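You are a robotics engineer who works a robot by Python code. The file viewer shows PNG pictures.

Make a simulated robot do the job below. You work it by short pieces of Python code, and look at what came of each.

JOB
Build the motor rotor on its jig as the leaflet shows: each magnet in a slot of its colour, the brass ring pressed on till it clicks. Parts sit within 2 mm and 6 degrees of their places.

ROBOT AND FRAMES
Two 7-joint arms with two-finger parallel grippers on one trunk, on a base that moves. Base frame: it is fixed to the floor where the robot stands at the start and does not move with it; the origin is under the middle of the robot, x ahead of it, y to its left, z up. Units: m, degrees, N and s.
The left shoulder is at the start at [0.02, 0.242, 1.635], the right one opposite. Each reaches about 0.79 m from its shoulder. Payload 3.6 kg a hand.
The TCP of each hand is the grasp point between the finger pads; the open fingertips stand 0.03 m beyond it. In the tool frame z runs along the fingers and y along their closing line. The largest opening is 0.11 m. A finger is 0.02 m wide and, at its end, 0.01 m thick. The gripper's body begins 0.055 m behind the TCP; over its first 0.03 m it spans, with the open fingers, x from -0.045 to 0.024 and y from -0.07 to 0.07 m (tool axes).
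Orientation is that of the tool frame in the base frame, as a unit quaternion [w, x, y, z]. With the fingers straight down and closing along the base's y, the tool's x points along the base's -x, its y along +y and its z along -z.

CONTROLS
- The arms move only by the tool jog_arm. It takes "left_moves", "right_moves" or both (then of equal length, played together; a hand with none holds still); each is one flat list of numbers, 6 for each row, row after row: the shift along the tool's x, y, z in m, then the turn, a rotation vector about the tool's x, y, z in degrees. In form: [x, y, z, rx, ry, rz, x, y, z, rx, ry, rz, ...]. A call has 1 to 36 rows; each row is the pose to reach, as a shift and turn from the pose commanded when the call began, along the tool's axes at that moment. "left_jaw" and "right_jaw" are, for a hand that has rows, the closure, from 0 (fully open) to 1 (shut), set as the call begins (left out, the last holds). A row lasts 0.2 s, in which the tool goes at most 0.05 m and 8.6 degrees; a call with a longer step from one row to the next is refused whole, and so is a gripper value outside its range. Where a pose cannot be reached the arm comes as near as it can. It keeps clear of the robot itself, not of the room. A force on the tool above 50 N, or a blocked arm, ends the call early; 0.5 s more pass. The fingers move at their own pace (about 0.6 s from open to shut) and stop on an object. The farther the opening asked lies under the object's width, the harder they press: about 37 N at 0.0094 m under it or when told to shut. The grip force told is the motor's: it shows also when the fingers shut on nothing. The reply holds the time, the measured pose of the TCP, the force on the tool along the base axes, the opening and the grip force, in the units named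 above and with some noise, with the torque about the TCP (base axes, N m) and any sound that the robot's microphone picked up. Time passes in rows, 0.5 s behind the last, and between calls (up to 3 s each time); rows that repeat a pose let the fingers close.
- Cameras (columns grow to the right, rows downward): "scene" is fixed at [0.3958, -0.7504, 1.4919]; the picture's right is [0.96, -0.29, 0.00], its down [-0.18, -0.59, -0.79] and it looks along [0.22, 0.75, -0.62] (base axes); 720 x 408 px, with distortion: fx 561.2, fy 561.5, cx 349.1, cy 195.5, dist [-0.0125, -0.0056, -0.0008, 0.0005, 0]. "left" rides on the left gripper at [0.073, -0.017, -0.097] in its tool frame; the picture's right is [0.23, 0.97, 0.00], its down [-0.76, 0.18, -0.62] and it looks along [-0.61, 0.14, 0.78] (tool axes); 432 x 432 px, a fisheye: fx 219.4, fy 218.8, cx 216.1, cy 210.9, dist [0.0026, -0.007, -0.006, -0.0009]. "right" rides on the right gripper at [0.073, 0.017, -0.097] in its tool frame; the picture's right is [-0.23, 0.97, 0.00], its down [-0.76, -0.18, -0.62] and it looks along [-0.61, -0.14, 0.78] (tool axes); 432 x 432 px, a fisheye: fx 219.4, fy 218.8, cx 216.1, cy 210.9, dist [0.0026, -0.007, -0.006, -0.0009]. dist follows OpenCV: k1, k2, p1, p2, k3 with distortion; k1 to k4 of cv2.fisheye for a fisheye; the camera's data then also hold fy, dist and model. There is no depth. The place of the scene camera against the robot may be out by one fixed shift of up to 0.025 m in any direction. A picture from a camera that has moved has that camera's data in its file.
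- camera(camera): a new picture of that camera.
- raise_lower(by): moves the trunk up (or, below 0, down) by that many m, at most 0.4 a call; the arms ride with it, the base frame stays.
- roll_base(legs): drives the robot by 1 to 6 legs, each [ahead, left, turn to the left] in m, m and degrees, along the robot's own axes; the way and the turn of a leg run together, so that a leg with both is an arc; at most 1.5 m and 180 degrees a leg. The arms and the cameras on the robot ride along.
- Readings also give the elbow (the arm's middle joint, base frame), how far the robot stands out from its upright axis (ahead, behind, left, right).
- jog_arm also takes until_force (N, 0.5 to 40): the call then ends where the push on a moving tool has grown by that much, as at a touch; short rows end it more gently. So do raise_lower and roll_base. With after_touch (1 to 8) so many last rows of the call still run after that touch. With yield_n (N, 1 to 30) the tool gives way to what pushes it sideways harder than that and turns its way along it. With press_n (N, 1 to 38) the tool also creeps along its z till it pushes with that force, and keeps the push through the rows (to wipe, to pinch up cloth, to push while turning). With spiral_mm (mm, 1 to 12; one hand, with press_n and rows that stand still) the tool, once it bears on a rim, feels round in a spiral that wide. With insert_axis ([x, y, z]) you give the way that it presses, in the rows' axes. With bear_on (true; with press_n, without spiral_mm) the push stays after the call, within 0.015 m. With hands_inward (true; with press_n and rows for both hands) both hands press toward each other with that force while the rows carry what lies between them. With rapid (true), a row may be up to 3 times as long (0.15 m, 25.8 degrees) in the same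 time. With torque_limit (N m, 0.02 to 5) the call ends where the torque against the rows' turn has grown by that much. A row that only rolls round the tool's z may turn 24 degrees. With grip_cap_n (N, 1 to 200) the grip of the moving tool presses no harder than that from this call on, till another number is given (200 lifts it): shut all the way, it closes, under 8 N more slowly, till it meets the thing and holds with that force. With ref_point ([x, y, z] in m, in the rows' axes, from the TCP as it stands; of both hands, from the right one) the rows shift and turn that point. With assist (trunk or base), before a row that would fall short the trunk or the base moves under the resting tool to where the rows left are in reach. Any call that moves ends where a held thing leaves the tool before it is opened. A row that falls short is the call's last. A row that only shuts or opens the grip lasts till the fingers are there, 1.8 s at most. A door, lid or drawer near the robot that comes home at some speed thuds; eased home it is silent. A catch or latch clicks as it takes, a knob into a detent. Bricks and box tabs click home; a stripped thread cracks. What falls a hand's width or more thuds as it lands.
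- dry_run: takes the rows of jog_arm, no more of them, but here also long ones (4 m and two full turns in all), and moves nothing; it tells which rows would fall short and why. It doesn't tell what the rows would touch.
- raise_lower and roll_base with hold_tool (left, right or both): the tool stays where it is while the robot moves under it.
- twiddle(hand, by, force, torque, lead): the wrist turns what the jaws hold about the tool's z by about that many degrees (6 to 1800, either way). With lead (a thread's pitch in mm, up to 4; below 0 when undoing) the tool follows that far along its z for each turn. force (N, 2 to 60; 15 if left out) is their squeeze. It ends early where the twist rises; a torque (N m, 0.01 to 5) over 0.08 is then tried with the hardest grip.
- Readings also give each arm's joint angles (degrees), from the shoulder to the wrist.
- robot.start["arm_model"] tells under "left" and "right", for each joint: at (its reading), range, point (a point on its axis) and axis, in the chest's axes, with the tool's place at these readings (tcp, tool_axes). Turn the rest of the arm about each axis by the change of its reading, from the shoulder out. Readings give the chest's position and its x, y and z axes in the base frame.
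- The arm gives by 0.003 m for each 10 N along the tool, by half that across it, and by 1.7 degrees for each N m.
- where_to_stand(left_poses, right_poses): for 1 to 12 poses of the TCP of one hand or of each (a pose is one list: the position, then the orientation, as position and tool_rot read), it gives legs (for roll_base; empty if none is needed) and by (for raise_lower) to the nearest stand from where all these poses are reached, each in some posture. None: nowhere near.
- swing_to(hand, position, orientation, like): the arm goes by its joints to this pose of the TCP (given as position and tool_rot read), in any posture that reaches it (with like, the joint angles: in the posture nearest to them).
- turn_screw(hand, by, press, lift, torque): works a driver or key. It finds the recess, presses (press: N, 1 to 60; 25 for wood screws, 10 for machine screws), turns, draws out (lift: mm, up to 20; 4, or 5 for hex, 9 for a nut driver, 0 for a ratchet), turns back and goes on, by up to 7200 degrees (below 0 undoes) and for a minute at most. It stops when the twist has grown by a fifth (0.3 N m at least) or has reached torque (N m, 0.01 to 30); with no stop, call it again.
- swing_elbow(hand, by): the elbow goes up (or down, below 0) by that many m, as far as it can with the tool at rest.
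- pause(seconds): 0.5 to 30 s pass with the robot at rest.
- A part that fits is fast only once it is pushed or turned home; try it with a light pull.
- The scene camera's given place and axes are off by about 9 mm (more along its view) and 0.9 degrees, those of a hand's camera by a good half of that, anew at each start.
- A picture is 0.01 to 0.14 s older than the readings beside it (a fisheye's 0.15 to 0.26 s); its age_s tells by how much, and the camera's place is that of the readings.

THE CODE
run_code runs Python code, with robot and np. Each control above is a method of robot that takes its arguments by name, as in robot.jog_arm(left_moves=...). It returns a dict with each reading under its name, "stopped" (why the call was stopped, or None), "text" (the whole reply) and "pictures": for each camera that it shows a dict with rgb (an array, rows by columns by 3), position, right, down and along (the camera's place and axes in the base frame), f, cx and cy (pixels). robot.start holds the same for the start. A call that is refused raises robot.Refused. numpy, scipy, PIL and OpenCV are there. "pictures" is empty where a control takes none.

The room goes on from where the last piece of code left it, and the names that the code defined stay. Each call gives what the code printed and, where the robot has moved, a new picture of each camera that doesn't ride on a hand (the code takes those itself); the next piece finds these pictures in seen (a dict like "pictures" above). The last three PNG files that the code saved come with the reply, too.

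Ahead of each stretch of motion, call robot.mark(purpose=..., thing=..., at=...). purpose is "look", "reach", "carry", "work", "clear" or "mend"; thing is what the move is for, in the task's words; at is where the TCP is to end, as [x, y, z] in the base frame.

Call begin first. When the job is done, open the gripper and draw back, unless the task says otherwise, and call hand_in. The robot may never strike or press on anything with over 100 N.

Request:
begin()

```text
The code runs in /workdir/runs/start0.
clock: 0.0
left_position: [0.3935, 0.118, 1.153]
left_tool_rot: [0.0, 0.001, 1.0, 0.001]
left_ft_force: [-0.4, 0.4, 0.0]
left_torque: [0.0, 0.02, -0.02]
left_opening: 0.11
left_grasp_force: 0.2
left_joint angles: [12.9, -5.8, -15.9, 82.6, 38.6, -119.2, 57.0]
left_elbow: [0.1135, 0.2019, 1.3413]
right_position: [0.364, -0.1901, 1.1074]
right_tool_rot: [0.0, 0.0, 1.0, 0.0]
right_ft_force: [0.4, -0.8, -0.5]
right_torque: [0.03, 0.02, 0.02]
right_opening: 0.11
right_grasp_force: 0.2
right_joint angles: [5.6, -1.6, -7.5, 84.1, 34.4, -109.3, 42.9]
right_elbow: [0.0782, -0.2307, 1.3287]
trunk travel left (down, up): [-0.748, 0.015]
robot x, y, heading: [-0.0061, 0.0025, -0.2]
stands out: [0.453, 0.27, 0.3, 0.297]
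chest position: [0.0003, 0.0008, 1.6354]
chest axes: [[1.0, 0.0, 0.0001], [0.0, 1.0, 0.0], [-0.0001, 0.0, 1.0]]
at 0 s; pictures: scene
```

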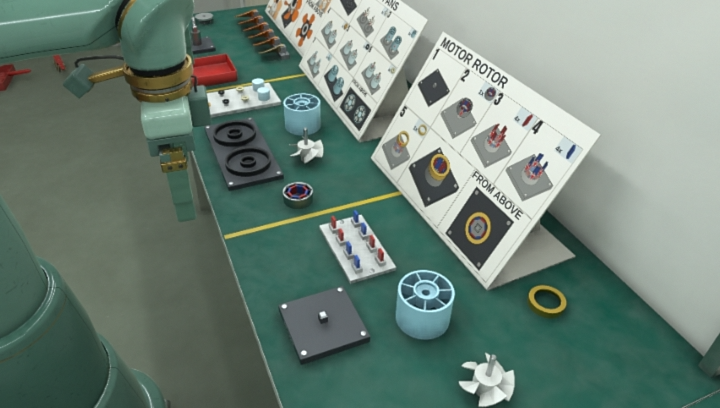

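```python
from PIL import Image
import cv2
print({k:v for k,v in robot.start.items() if k not in('pictures','text')})
P={}
for c in ['scene','left','right']:
    r=robot.camera(camera=c)
    p=r['pictures'][c]; P[c]=p
    print(c,{k:v for k,v in p.items() if k!='rgb'})
    im=Image.fromarray(p['rgb'])
    im.resize((im.width*2,im.height*2),Image.LANCZOS).save(c+'.png')
```

```text
{'stopped': None, 'clock': 0.0, 'left_position': [0.3935, 0.118, 1.153], 'left_tool_rot': [0.0, 0.001, 1.0, 0.001], 'left_ft_force': [-0.4, 0.4, 0.0], 'left_torque': [0.0, 0.02, -0.02], 'left_opening': 0.11, 'left_grasp_force': 0.2, 'left_joint angles': [12.9, -5.8, -15.9, 82.6, 38.6, -119.2, 57.0], 'left_elbow': [0.1135, 0.2019, 1.3413], 'right_position': [0.364, -0.1901, 1.1074], 'right_tool_rot': [0.0, 0.0, 1.0, 0.0], 'right_ft_force': [0.4, -0.8, -0.5], 'right_torque': [0.03, 0.02, 0.02], 'right_opening': 0.11, 'right_grasp_force': 0.2, 'right_joint angles': [5.6, -1.6, -7.5, 84.1, 34.4, -109.3, 42.9], 'right_elbow': [0.0782, -0.2307, 1.3287], 'trunk travel left (down, up)': [-0.748, 0.015], 'robot x, y, heading': [-0.0061, 0.0025, -0.2], 'stands out': [0.453, 0.27, 0.3, 0.297], 'chest position': [0.0003, 0.0008, 1.6354], 'chest axes': [[1.0, 0.0, 0.0001], [0.0, 1.0, 0.0], [-0.0001, 0.0, 1.0]], 'arm_model': {'left': {'at': [12.94, -5.76, -15.95, 82.57, 38.57, -119.18, 57.04], 'range': [[-66.0, 170.0], [-23.0, 147.0], [-147.0, 147.0], [2.0, 144.0], [-164.0, 164.0], [-164.0, 164.0], [-172.0, 172.0]], 'point': [[0.0195, 0.1737, 0.0003], [0.0195, 0.2418, 0.0003], [0.0404, 0.2324, -0.0905], [0.1163, 0.2025, -0.2952], [0.207, 0.1744, -0.3135], [0.3934, 0.1188, -0.291], [0.3933, 0.1188, -0.346]], 'axis': [[0.0, -1.0, 0.0], [0.9745, 0.0, 0.2242], [-0.2231, 0.1004, 0.9696], [-0.2894, -0.9567, 0.0325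], [-0.9519, 0.2841, -0.1151], [-0.7265, -0.4709, 0.5005], [0.0004, 0.0, 1.0]], 'slides': [False, False, False, False, False, False, False], 'tcp': [0.3933, 0.1188, -0.481], 'tool_axes': [[-1.0, 0.0002, 0.0004], [0.0002, 1.0, 0.0], [-0.0004, 0.0, -1.0]]}, 'right': {'at': [5.63, -1.6, -7.54, 84.09, 34.36, -109.34, 42.88], 'range': [[-66.0, 170.0], [-23.0, 147.0], [-147.0, 147.0], [2.0, 144.0], [-164.0, 164.0], [-164.0, 164.0], [-172.0, 172.0]], 'point': [[0.0195, -0.1736, 0.0003], [0.0195, -0.2417, 0.0003], [0.0287, -0.2391, -0.0928], [0.079, -0.2291, -0.3071], [0.1702, -0.2164, -0.3365], [0.3643, -0.1903, -0.3368], [0.3643, -0.1903, -0.3918]], 'axis': [[0.0, -1.0, 0.0], [-0.9951, 0.0, -0.0985], [0.0984, 0.0279, -0.9948], [0.1334, -0.991, -0.0146], [0.9911, 0.1334, -0.0018], [0.5892, -0.6347, -0.5], [0.0001, -0.0001, -1.0]], 'slides': [False, False, False, False, False, False, False], 'tcp': [0.3643, -0.1903, -0.5268], 'tool_axes': [[-1.0, 0.0001, -0.0001], [0.0, 1.0, -0.0001], [0.0001, -0.0001, -1.0]]}}}
scene {'position': array([ 0.3958, -0.7504,  1.4919]), 'right': array([ 0.9581, -0.2863,  0.    ]), 'down': array([-0.1771, -0.5927, -0.7857]), 'along': array([ 0.2249,  0.7528, -0.6186]), 'f': 561.2, 'cx': 349.1, 'cy': 195.5, 'fy': 561.5, 'dist': array([-0.0125, -0.0056, -0.0008,  0.0005,  0.    ]), 'model': 'radial', 'age_s': 0.05}
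left {'position': array([0.3194, 0.1029, 1.2499]), 'right': array([-2.266e-01,  9.740e-01,  6.000e-04]), 'down': array([0.7623, 0.177 , 0.6225]), 'along': array([ 0.6063,  0.1415, -0.7826]), 'f': 219.4, 'cx': 216.1, 'cy': 210.9, 'fy': 218.8, 'dist': array([ 0.0026, -0.007 , -0.006 , -0.0009]), 'model': 'fisheye', 'age_s': 0.22}
right {'position': array([ 0.2924, -0.1731,  1.2053]), 'right': array([ 2.257e-01,  9.742e-01, -1.000e-04]), 'down': array([ 0.7634, -0.1768,  0.6213]), 'along': array([ 0.6052, -0.1403, -0.7836]), 'f': 219.4, 'cx': 216.1, 'cy': 210.9, 'fy': 218.8, 'dist': array([ 0.0026, -0.007 , -0.006 , -0.0009]), 'model': 'fisheye', 'age_s': 0.2}
at 0 s; pictures: scene.png, left.png, right.png
```

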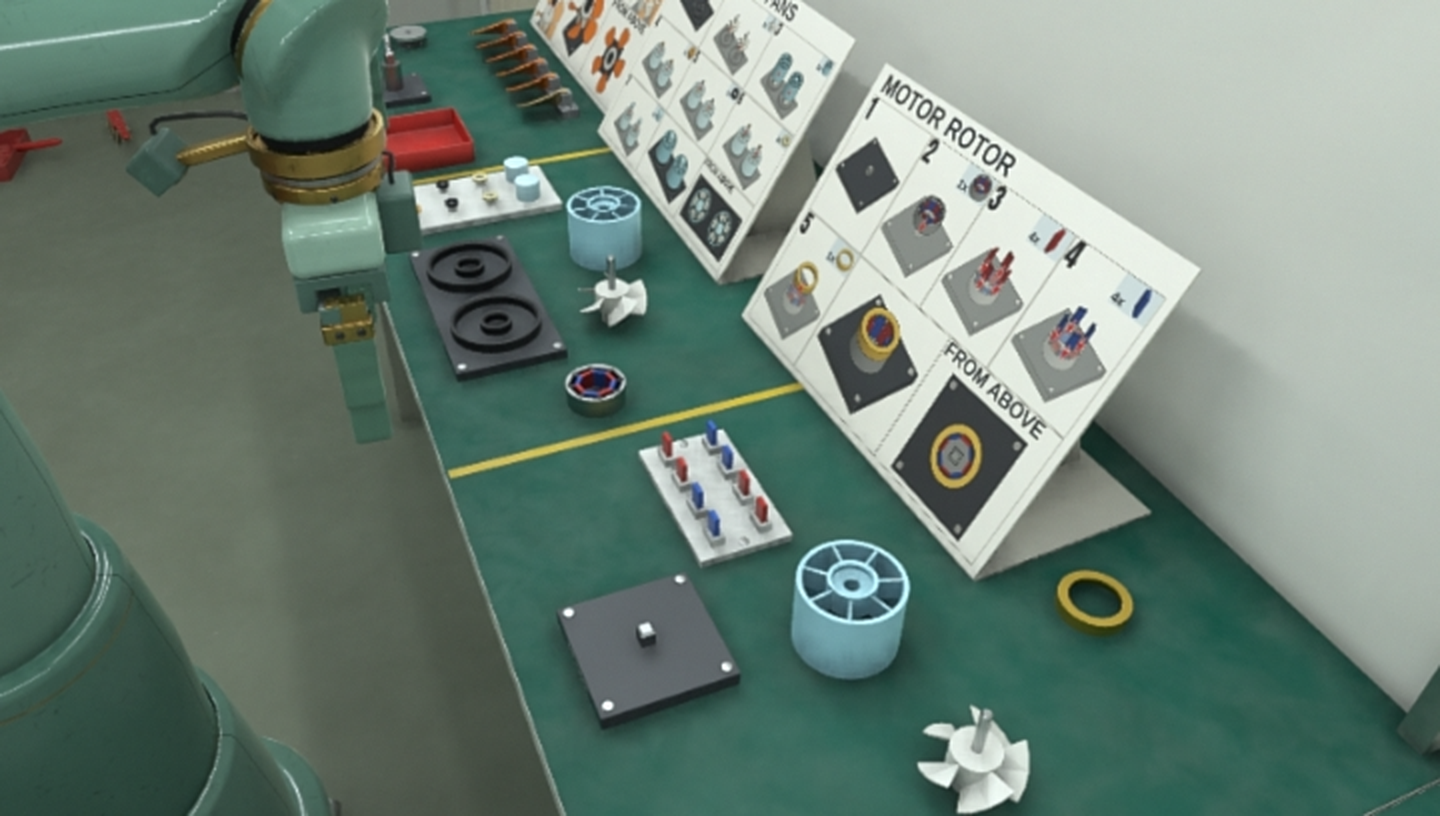

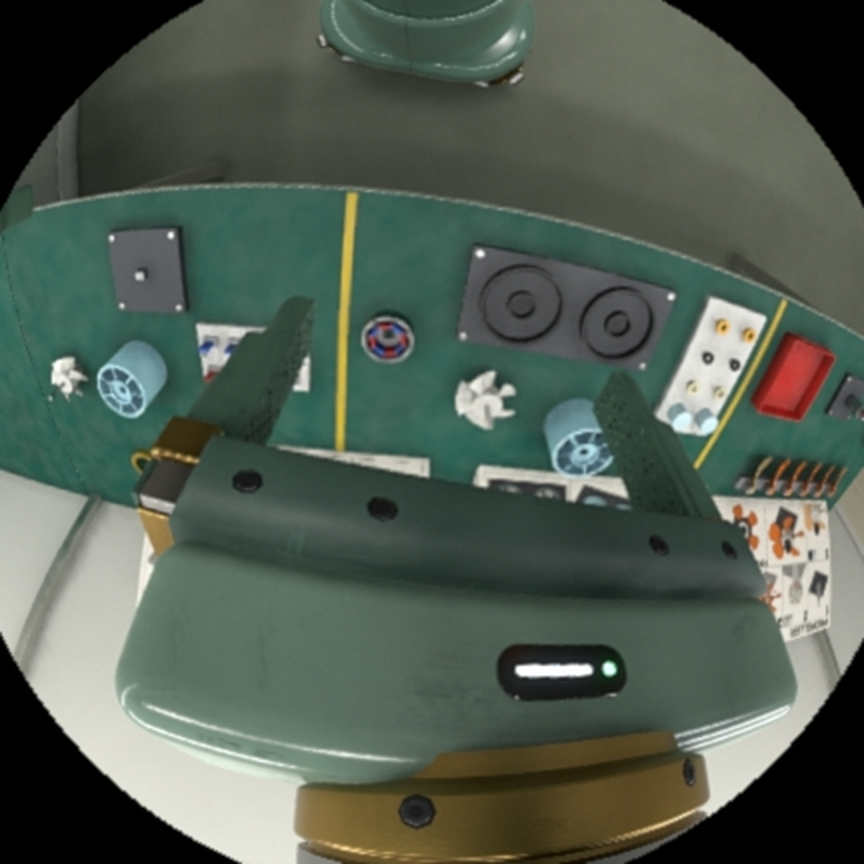

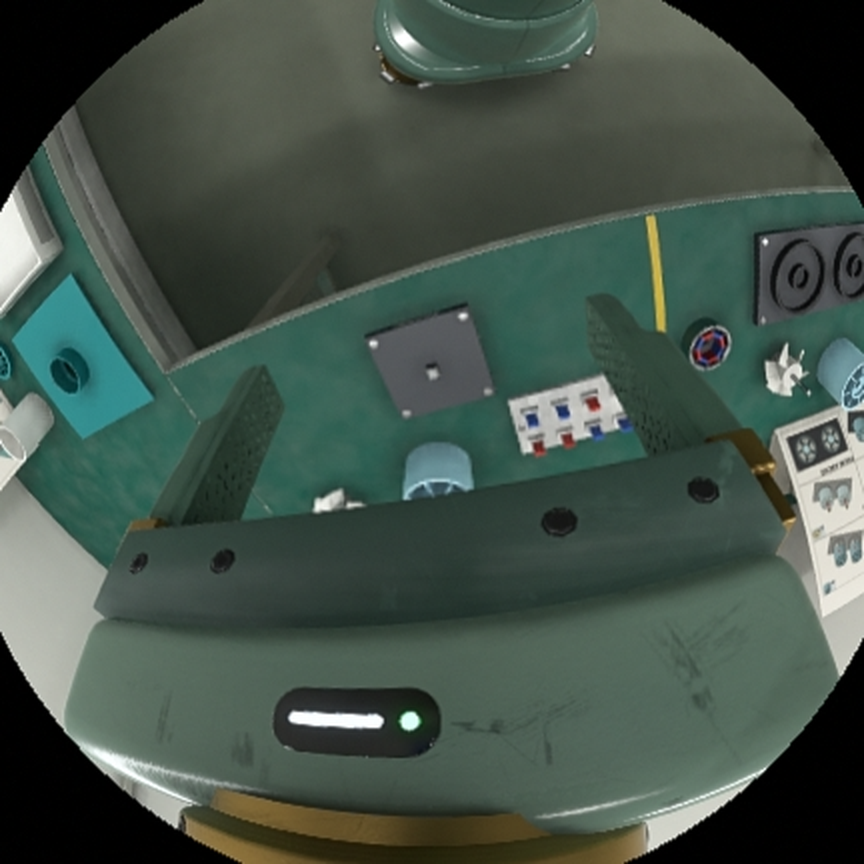

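```python
def grab(c,n=6):
    ps=[robot.camera(camera=c)['pictures'][c] for i in range(n)]
    p=dict(ps[-1]); p['rgb']=np.mean([q['rgb'].astype(float) for q in ps],0)
    for k in ['position','right','down','along']: p[k]=np.mean([q[k] for q in ps],0)
    return p
def crop(p,box,s,name=None,gain=1.0):
    a=np.clip(p['rgb']*gain,0,255).astype(np.uint8)
    im=Image.fromarray(a).crop(box)
    im=im.resize((im.width*s,im.height*s),Image.BICUBIC)
    if name: im.save(name)
    return im
S0=grab('scene',10)
crop(S0,(365,25,605,295),5,'a.png')
crop(S0,(270,170,410,300),8,'b.png')
crop(S0,(270,270,580,370),4,'c.png')
```

```text
at 0 s; pictures: a.png, b.png, c.png
```

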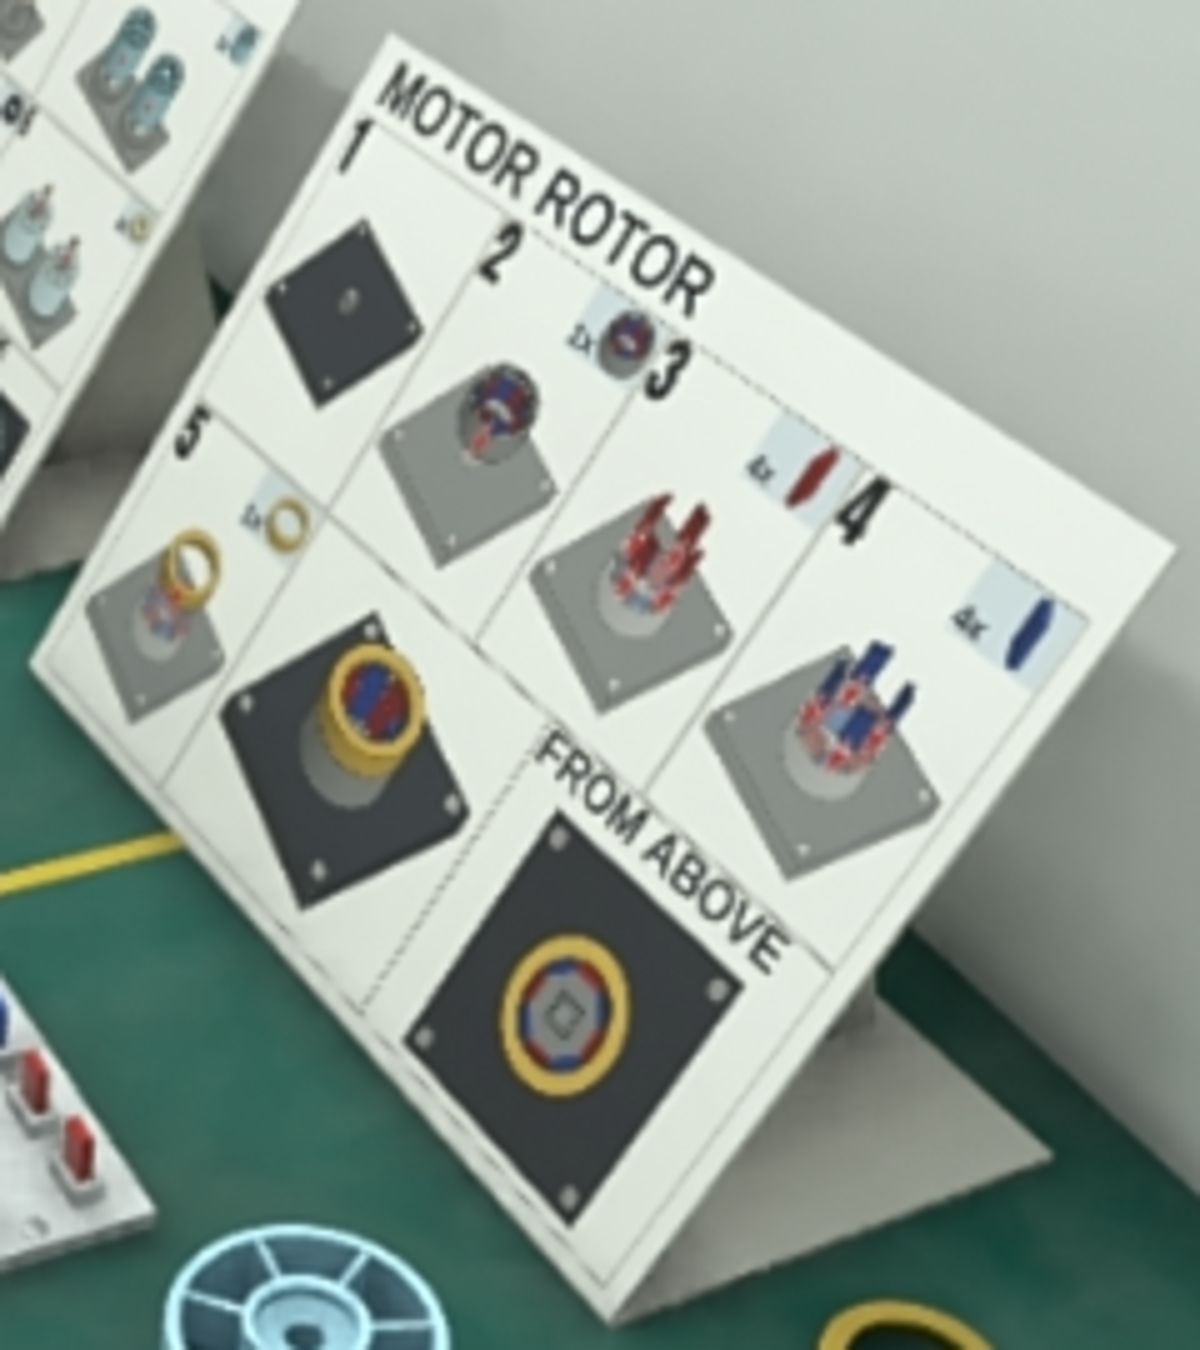

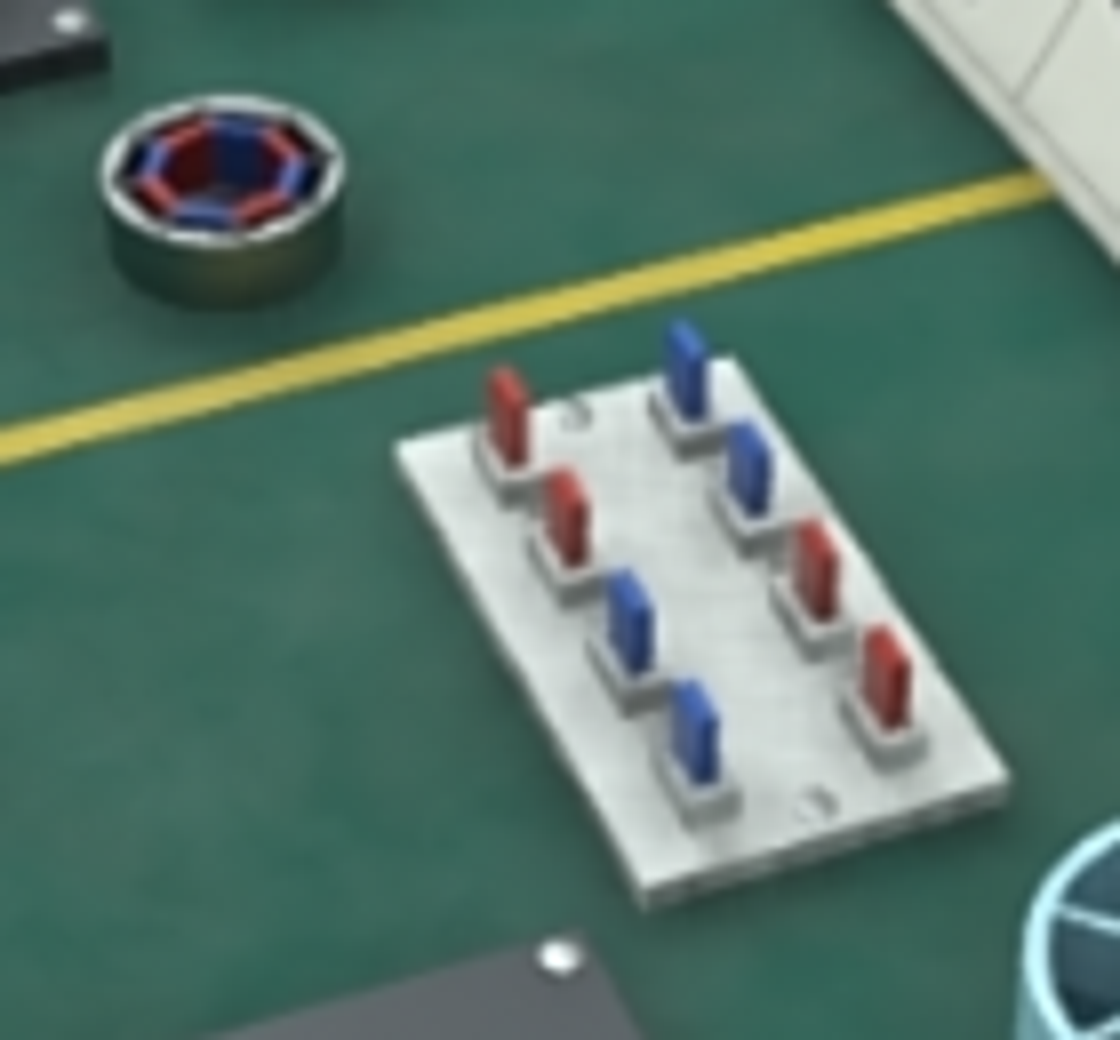

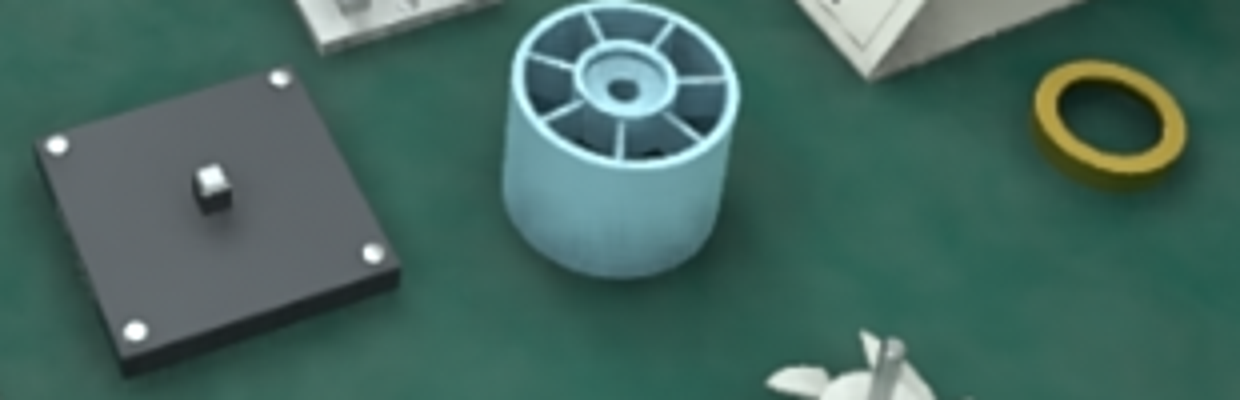

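```python
L0=grab('left',8); R0=grab('right',8)
src=np.float32([[365+390/5,25+35/5],[365+1178/5,25+545/5],[365+612/5,25+1325/5],[365+30/5,25+665/5]])-0.5
W,H=1400,1000
M=cv2.getPerspectiveTransform(src,np.float32([[0,0],[W,0],[W,H],[0,H]]))
Image.fromarray(cv2.warpPerspective(S0['rgb'].astype(np.float32),M,(W,H),flags=cv2.INTER_LANCZOS4).clip(0,255).astype(np.uint8)).save('a.png')
crop(L0,(40,90,240,230),6,'b.png')
crop(R0,(170,130,390,260),6,'c.png')
```

```text
at 0 s; pictures: a.png, b.png, c.png
```

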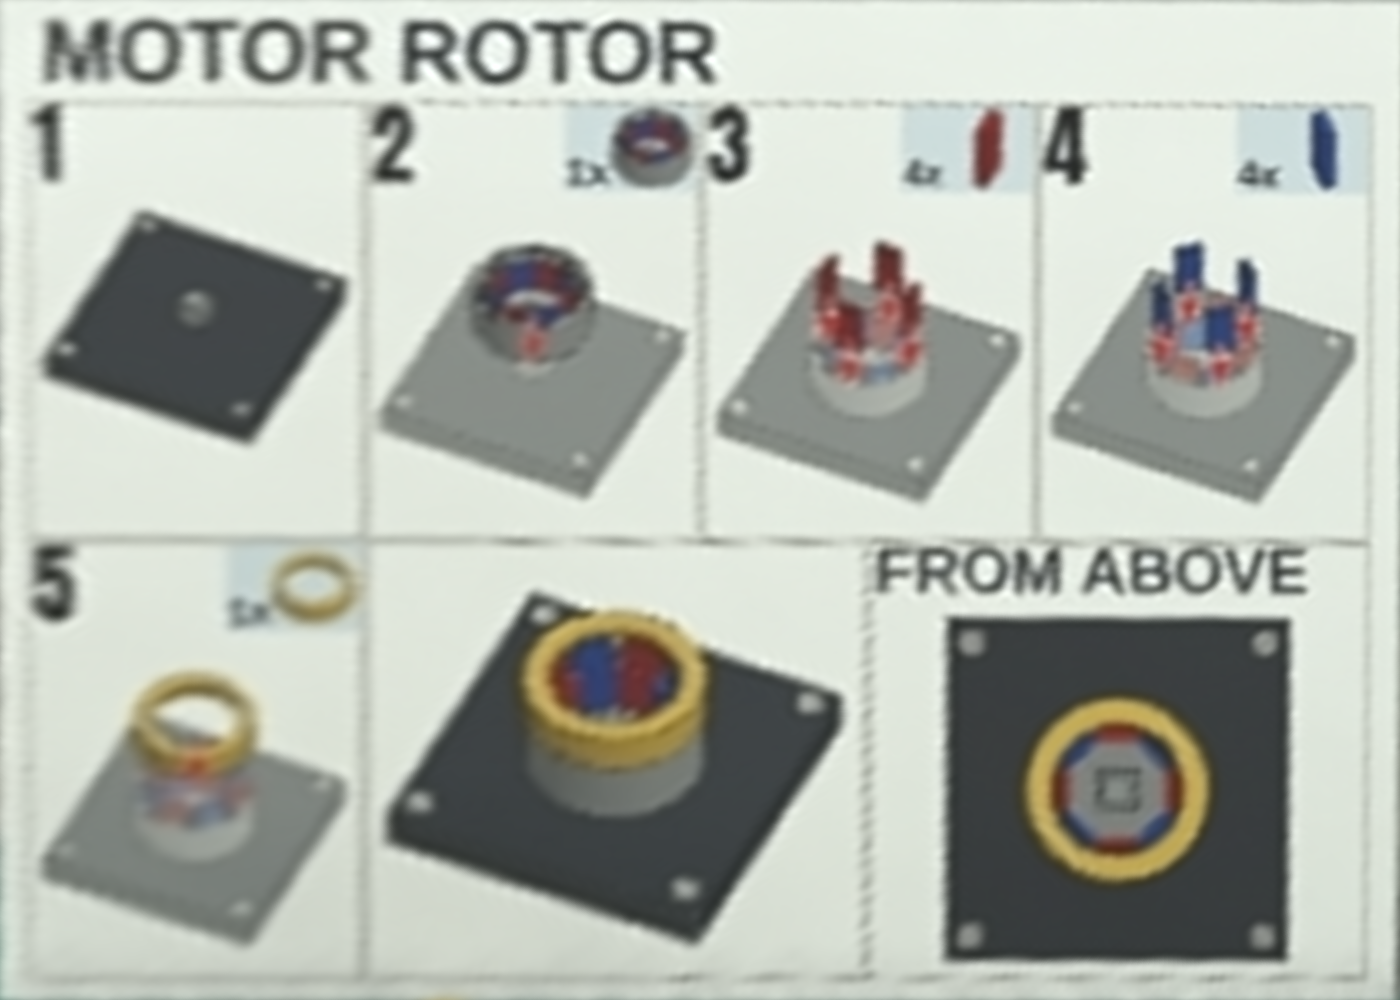

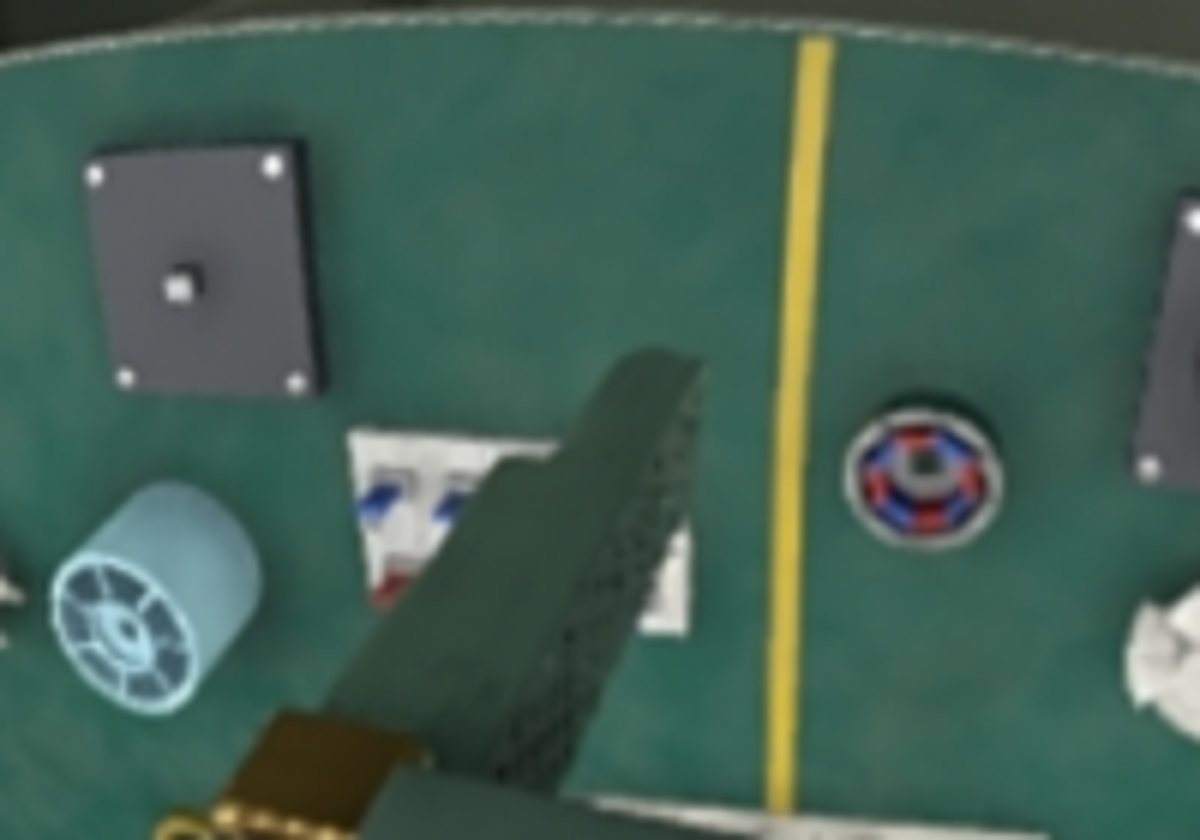

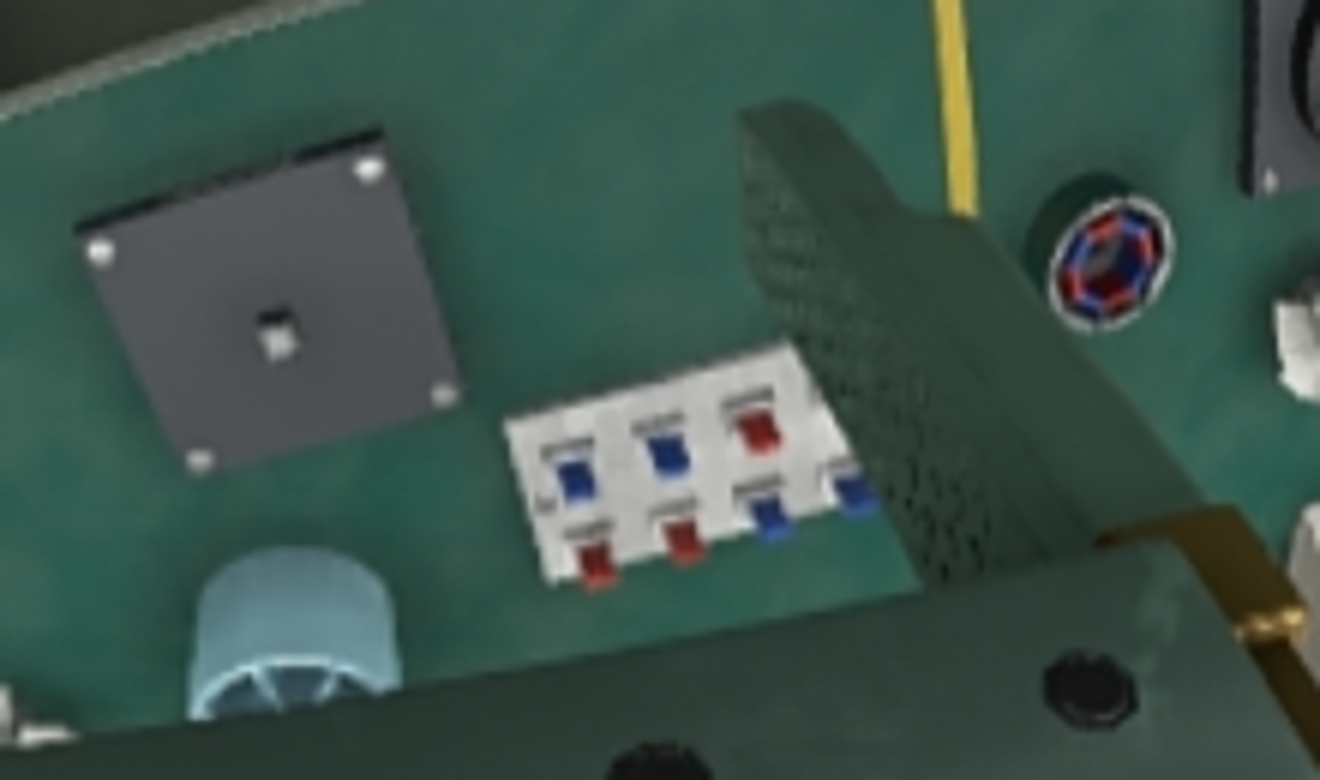

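```python
from scipy.spatial.transform import Rotation as Rot
from scipy.optimize import least_squares
np.set_printoptions(precision=4,suppress=True,linewidth=160)
def KD(p): return np.array([[p['f'],0,p['cx']],[0,p['fy'],p['cy']],[0,0,1.]]),np.array(p['dist'],float)
CAL={'scene':np.zeros(6),'left':np.zeros(6),'right':np.zeros(6)}
S0['cam']='scene';L0['cam']='left';R0['cam']='right'
def campose(p,cal=None):
    c=CAL[p['cam']] if cal is None else cal
    R=np.stack([p['right'],p['down'],p['along']],1)
    U,_,Vt=np.linalg.svd(R);R=U@Vt
    return np.array(p['position'])+R@c[:3], R@Rot.from_rotvec(c[3:]).as_matrix()
def proj(p,X,cal=None):
    t,R=campose(p,cal); X=np.asarray(X,float); sh=X.shape[:-1]
    Y=(X.reshape(-1,3)-t)@R; d=p['dist']
    if p['model']=='fisheye':
        r=np.hypot(Y[:,0],Y[:,1])+1e-12; th=np.arctan2(r,Y[:,2])
        td=th*(1+d[0]*th**2+d[1]*th**4+d[2]*th**6+d[3]*th**8)
        x=Y[:,0]/r*td;y=Y[:,1]/r*td
    else:
        a=Y[:,0]/Y[:,2];b=Y[:,1]/Y[:,2];r2=a*a+b*b;k=1+d[0]*r2+d[1]*r2**2+d[4]*r2**3
        x=a*k+2*d[2]*a*b+d[3]*(r2+2*a*a);y=b*k+d[2]*(r2+2*b*b)+2*d[3]*a*b
    return np.stack([p['f']*x+p['cx'],p['fy']*y+p['cy']],-1).reshape(sh+(2,))
def ray(p,uv,cal=None):
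    t,R=campose(p,cal);K,d=KD(p)
    if p['model']=='fisheye':
        x=(uv[0]-p['cx'])/p['f'];y=(uv[1]-p['cy'])/p['fy'];td=np.hypot(x,y);th=td
        for i in range(20): th=td/(1+d[0]*th**2+d[1]*th**4+d[2]*th**6+d[3]*th**8)
        v=np.array([x/td*np.sin(th),y/td*np.sin(th),np.cos(th)])
    else:
        q=cv2.undistortPoints(np.array([[uv]],float),K,d)[0,0];v=np.array([q[0],q[1],1]);v/=np.linalg.norm(v)
    return t,R@v
def onz(p,uv,z):
    t,v=ray(p,uv);return t+v*(z-t[2])/v[2]
def tri(obs):
    A=np.zeros((3,3));b=np.zeros(3)
    for p,uv in obs:
        t,v=ray(p,uv);Mx=np.eye(3)-np.outer(v,v);A+=Mx;b+=Mx@t
    X=np.linalg.solve(A,b);return X,[np.round(proj(p,X)-uv,2) for p,uv in obs]
def blob(p,uv,r=3):
    g=p['rgb'].mean(2); u,v=uv
    for it in range(4):
        yy,xx=np.mgrid[int(v)-r-2:int(v)+r+3,int(u)-r-2:int(u)+r+3]
        m=np.hypot(xx-u,yy-v)<=r; a=g[yy,xx]; 
        bg=np.percentile(a[~m],75); w=np.clip(a-bg-0.15*(a[m].max()-bg),0,0.5*(a[m].max()-bg))*m
        u=(w*xx).sum()/w.sum();v=(w*yy).sum()/w.sum()
    return np.array([u,v])
def cp(box,s,x,y): return np.array([box[0]+x/s-0.5,box[1]+y/s-0.5])
sb=(270,270);lb=(40,90);rb=(170,130);sb2=(270,170)
# screws: near-left(+y), far-left, far-right, near-right
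OB={'s_nl':[(S0,cp(sb,4,57,146)),(L0,cp(lb,6,273,165)),(R0,cp(rb,6,369,168))],
 's_fl':[(S0,cp(sb,4,280,78)),(L0,cp(lb,6,296,383)),(R0,cp(rb,6,443,394))],
 's_fr':[(S0,cp(sb,4,373,254)),(L0,cp(lb,6,126,378)),(R0,cp(rb,6,200,461))],
 's_nr':[(S0,cp(sb,4,135,331)),(L0,cp(lb,6,95,174)),(R0,cp(rb,6,100,250))]}
for k in OB: OB[k]=[(p,blob(p,uv)) for p,uv in OB[k]]
OB['peg']=[(S0,cp(sb,4,212,180)),(L0,cp(lb,6,179,288)),(R0,cp(rb,6,279,343))]
OB['hub']=[(S0,cp(sb2,8,223,170)),(L0,cp(lb,6,924,478)),(R0,cp(rb,6,1111,264))]
OB['t_nr']=[(S0,cp(sb2,8,645,890)),(L0,cp(lb,6,349,431)),(R0,cp(rb,6,505,424))]
OB['t_fl']=[(S0,cp(sb2,8,732,355)),(L0,cp(lb,6,688,635))]
OB['t_fr']=[(S0,cp(sb2,8,1010,775)),(R0,cp(rb,6,549,584))]
OB['m0']=[(S0,cp(sb2,8,697,700)),(R0,cp(rb,6,579,495))]
OB['m1']=[(S0,cp(sb2,8,631,588)),(R0,cp(rb,6,673,470))]
OB['m2']=[(S0,cp(sb2,8,567,484)),(R0,cp(rb,6,764,445))]
OB['m4']=[(S0,cp(sb2,8,888,642)),(R0,cp(rb,6,601,582))]
OB['m5']=[(S0,cp(sb2,8,817,536)),(R0,cp(rb,6,688,557))]
OB['m6']=[(S0,cp(sb2,8,751,437)),(R0,cp(rb,6,775,533))]
OB['m7']=[(S0,cp(sb2,8,686,335)),(R0,cp(rb,6,858,508))]
for k in OB: print(k,*tri(OB[k]))
for k in OB:
    if len(OB[k])==3: print(k,*tri(OB[k][1:]))
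```

```text
s_nl [ 0.4671 -0.1715  0.8149] [array([2.55, 3.23]), array([-4.43,  0.84]), array([ 6.36, -3.44])]
s_fl [ 0.5587 -0.163   0.8157] [array([2.14, 2.84]), array([-4.04,  1.23]), array([ 5.41, -3.29])]
s_fr [ 0.5673 -0.2551  0.8152] [array([1.61, 2.93]), array([-3.98,  1.5 ]), array([ 5.24, -3.37])]
s_nr [ 0.4757 -0.2639  0.8151] [array([1.95, 3.19]), array([-4.46,  1.38]), array([ 6.15, -3.83])]
peg [ 0.5179 -0.2134  0.8256] [array([2.2 , 2.99]), array([-4.39,  1.37]), array([ 5.91, -3.78])]
hub [0.5499 0.0991 0.8223] [array([2.49, 2.33]), array([-2.99,  0.34]), array([ 4.37, -2.05])]
t_nr [ 0.5825 -0.1428  0.8074] [array([1.98, 2.69]), array([-3.8 ,  1.33]), array([ 4.99, -3.16])]
t_fl [0.649  0.0207 0.8082] [array([-0.31,  0.32]), array([0.02, 0.33])]
t_fr [ 0.6554 -0.1475  0.829 ] [array([-0.35,  0.63]), array([0.28, 0.4 ])]
m0 [ 0.5914 -0.1344  0.8552] [array([-0.64,  1.05]), array([0.53, 0.77])]
m1 [ 0.5876 -0.1003  0.856 ] [array([-0.7,  1.2]), array([0.63, 0.89])]
m2 [ 0.5833 -0.0671  0.8571] [array([-0.72,  1.31]), array([0.71, 0.98])]
m4 [ 0.6339 -0.1297  0.8558] [array([-0.45,  0.86]), array([0.41, 0.58])]
m5 [ 0.6296 -0.0962  0.8561] [array([-0.55,  1.09]), array([0.54, 0.74])]
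m6 [ 0.626  -0.0624  0.856 ] [array([-0.53,  1.11]), array([0.56, 0.76])]
m7 [ 0.6211 -0.0295  0.8581] [array([-0.76,  1.69]), array([0.88, 1.16])]
s_nl [ 0.4831 -0.1849  0.7765] [array([-0.85,  2.22]), array([-0.01, -2.7 ])]
s_fl [ 0.5798 -0.1744  0.7821] [array([-1.06,  2.5 ]), array([ 0.11, -3.  ])]
s_fr [ 0.5906 -0.2748  0.7788] [array([-1.16,  2.62]), array([ 0.17, -3.25])]
s_nr [ 0.4942 -0.2877  0.7718] [array([-1.02,  2.54]), array([ 0.02, -3.19])]
peg [ 0.538  -0.23    0.7888] [array([-1.13,  2.7 ]), array([ 0.1 , -3.34])]
hub [0.5668 0.1048 0.7955] [array([-0.69,  1.69]), array([ 0.05, -1.77])]
t_nr [ 0.6037 -0.1522  0.7756] [array([-1.07,  2.49]), array([ 0.12, -2.95])]
at 0 s; pictures: none, as the robot has not moved
```

```python
def BA(OB,extra=None,verbose=True,sig=0.3):
    keys=[k for k in OB if len(OB[k])>=2]
    X0=np.array([tri(OB[k])[0] for k in keys]);cams=['scene','left','right']
    pri=np.array([[.015]*3+[.012]*3,[.004]*3+[.008]*3,[.004]*3+[.008]*3])
    def f(x):
        c=dict(zip(cams,x[:18].reshape(3,6)));X=dict(zip(keys,x[18:].reshape(-1,3)))
        r=[x[:18]/pri.ravel()]
        for k in keys:
            s=sig if k.startswith('s_') else 2*sig
            for p,uv in OB[k]: r.append((proj(p,X[k],c[p['cam']])-uv)/s)
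        zs=np.array([X[k][2] for k in ['s_nl','s_fl','s_fr','s_nr']]);r.append((zs-zs.mean())/0.0002)
        zs=np.array([X[k][2] for k in keys if k[0]=='m']);r.append((zs-zs.mean())/0.0005)
        zs=np.array([X[k][2] for k in keys if k[:2]=='t_']);r.append((zs-zs.mean())/0.0005)
        return np.concatenate(r)
    s=least_squares(f,np.r_[np.concatenate([CAL[c] for c in cams]),X0.ravel()],x_scale=0.01)
    for i,c in enumerate(cams): CAL[c]=s.x[6*i:6*i+6]
    C=np.sqrt(np.diag(np.linalg.inv(s.jac.T@s.jac)))
    X=dict(zip(keys,s.x[18:].reshape(-1,3)))
    if verbose:
        print(s.cost,CAL)
        for i,k in enumerate(keys): print(k,X[k],C[18+3*i:21+3*i],[np.round(proj(p,X[k])-uv,1).tolist() for p,uv in OB[k]])
    return X
X=BA(OB)
zt=X['s_nl'][2]-0.012
print('ring',onz(S0,cp(sb,4,1110,117),zt+0.01),onz(S0,cp(sb,4,1034,105),zt+0.01),onz(S0,cp(sb,4,1186,128),zt+0.01))
print('leaflet',onz(S0,(487,289),zt),onz(S0,(371,158),zt),onz(S0,(575,256),zt))
print('edge',onz(S0,(224,237),zt),onz(S0,(282,407),zt))
print('duct',onz(S0,(425,290),zt+0.06),'fan',onz(S0,(488,380),zt+0.02))
crop(R0,(70,130,400,280),4,'a.png',1.6)
crop(L0,(70,130,400,280),4,'b.png',1.6)
```

```text
7.81720820377353 {'scene': array([ 0.0026,  0.011 , -0.0116, -0.0019,  0.0097, -0.0039]), 'left': array([-0.0031,  0.002 , -0.0037,  0.0017, -0.0082, -0.0123]), 'right': array([ 0.0042, -0.0032,  0.0027,  0.006 ,  0.0026,  0.0034])}
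s_nl [ 0.4719 -0.1787  0.8059] [0.0045 0.0039 0.008 ] [[0.0, 0.0], [-0.1, -0.1], [0.1, 0.0]]
s_fl [ 0.5656 -0.1697  0.8059] [0.0056 0.004  0.008 ] [[0.1, -0.0], [0.1, -0.0], [-0.1, -0.1]]
s_fr [ 0.5746 -0.2639  0.8058] [0.0057 0.0048 0.008 ] [[-0.1, -0.1], [0.0, 0.0], [-0.1, 0.1]]
s_nr [ 0.481  -0.2728  0.8059] [0.0046 0.0048 0.0079] [[-0.0, 0.1], [-0.1, 0.1], [0.2, -0.0]]
peg [ 0.5239 -0.2212  0.8164] [0.0051 0.0044 0.0079] [[0.1, -0.1], [-0.1, 0.0], [0.0, -0.3]]
hub [0.5566 0.0973 0.8113] [0.0058 0.0047 0.0084] [[0.0, -0.2], [0.1, 0.0], [-0.2, -0.1]]
t_nr [ 0.5898 -0.1493  0.7977] [0.006  0.004  0.0082] [[-0.1, -0.2], [0.0, 0.2], [-0.3, -0.0]]
t_fl [0.6606 0.0096 0.7978] [0.0071 0.0042 0.0082] [[0.1, -0.0], [0.1, -0.2]]
t_fr [ 0.6752 -0.1402  0.7979] [0.0072 0.0042 0.0082] [[0.2, -0.1], [-0.0, -0.4]]
m0 [ 0.6078 -0.1269  0.8265] [0.0062 0.0039 0.0079] [[-0.1, -0.0], [-0.0, 0.2]]
m1 [ 0.6043 -0.0905  0.8265] [0.0062 0.0039 0.0079] [[-0.1, 0.1], [0.0, 0.2]]
m2 [ 0.6005 -0.0547  0.8265] [0.0062 0.0039 0.0079] [[-0.1, 0.1], [0.1, 0.2]]
m4 [ 0.6524 -0.1218  0.8266] [0.0069 0.004  0.0079] [[0.1, -0.1], [-0.1, -0.2]]
m5 [ 0.6484 -0.0861  0.8265] [0.0068 0.004  0.0079] [[0.0, 0.0], [0.0, -0.1]]
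m6 [ 0.6448 -0.0505  0.8265] [0.0068 0.004  0.0079] [[-0.0, -0.1], [-0.1, -0.0]]
m7 [ 0.641  -0.014   0.8266] [0.0068 0.0042 0.0079] [[0.0, 0.4], [0.4, 0.1]]
ring [ 0.8805 -0.2829  0.8039] [ 0.8544 -0.2685  0.8039] [ 0.9066 -0.2968  0.8039]
leaflet [ 0.8034 -0.2286  0.7939] [0.7411 0.188  0.7939] [ 0.9907 -0.2031  0.7939]
edge [0.4015 0.022  0.7939] [ 0.4344 -0.3421  0.7939]
duct [ 0.677  -0.25    0.8539] fan [ 0.7133 -0.3955  0.8139]
at 0 s; pictures: a.png, b.png
```

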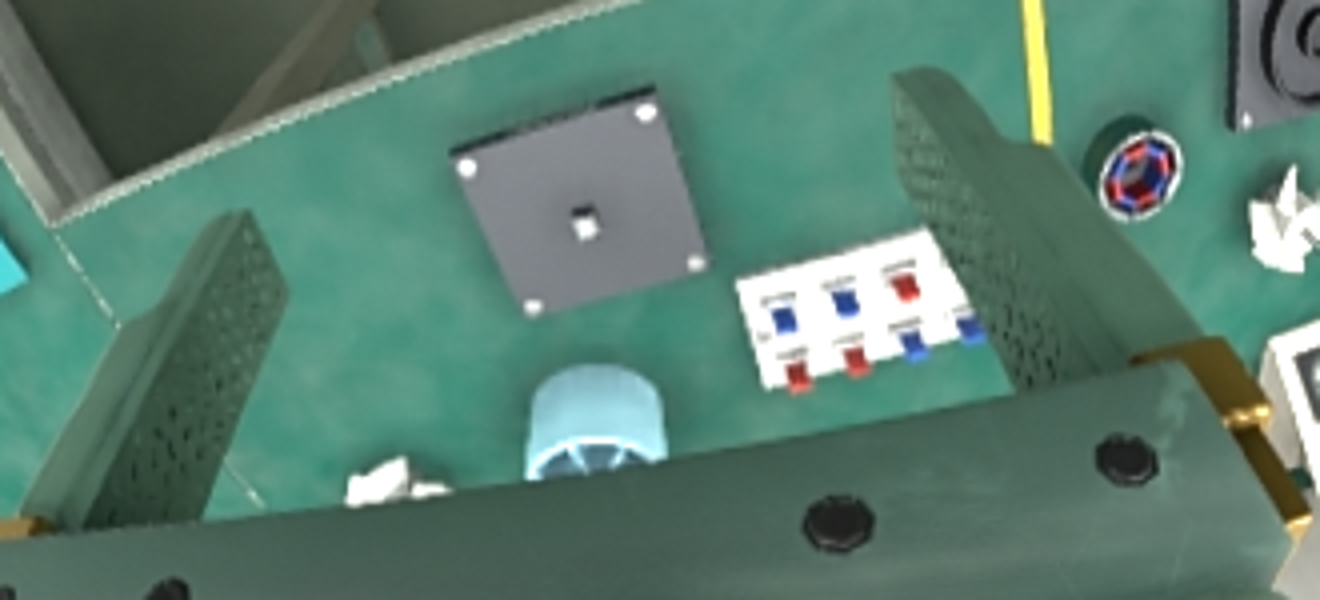

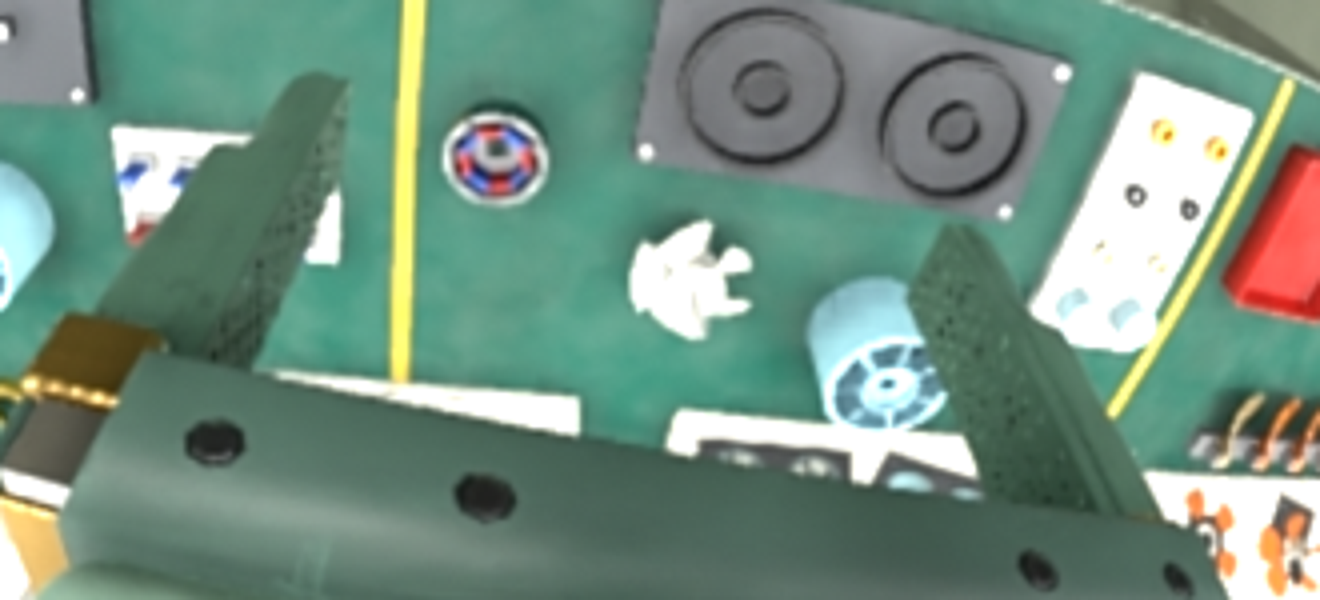

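```python
RD=np.diag([-1.,1,-1])
def Ry(psi): return Rot.from_euler('z',psi,degrees=True).as_matrix()@RD
def q_of(R):
    q=Rot.from_matrix(R).as_quat();return [q[3],q[0],q[1],q[2]]
def R_of(q): return Rot.from_quat([q[1],q[2],q[3],q[0]]).as_matrix()
def pose(p,psi): return [float(v) for v in list(p)+q_of(Ry(psi))]
A=[pose([.557,.097,.825],5),pose([.524,-.221,.84],5),pose([.524,-.221,.85],140),pose([.524,-.221,.85],95),pose([.641,-.014,.845],95),pose([.652,-.122,.845],95),pose([.524,-.221,.95],95)]
B=[pose([.885,-.283,.82],97),pose([.885,-.283,.92],97)]
for ps in (A,A+B):
    r=robot.where_to_stand(right_poses=ps);print(r['text'])
r=robot.where_to_stand(right_poses=A[1:],left_poses=A[:2]);print(r['text'])
# leaflet top corner
for z in (1.0,1.03,1.06): print(onz(S0,(600,134),z),onz(S0,(443,32),z))
```

```text
legs: [[0.075, 0.075, 0.0]]
by: -0.6
legs: [[0.225, 0.075, 0.0], [0.0, 0.0, 60.0]]
by: -0.4
legs: [[0.15, -0.075, 0.0]]
by: -0.6
[ 1.0244 -0.1338  1.    ] [0.953  0.3322 1.    ]
[ 0.9858 -0.1725  1.03  ] [0.9188 0.265  1.03  ]
[ 0.9473 -0.2112  1.06  ] [0.8846 0.1978 1.06  ]
at 0 s; pictures: scene
```

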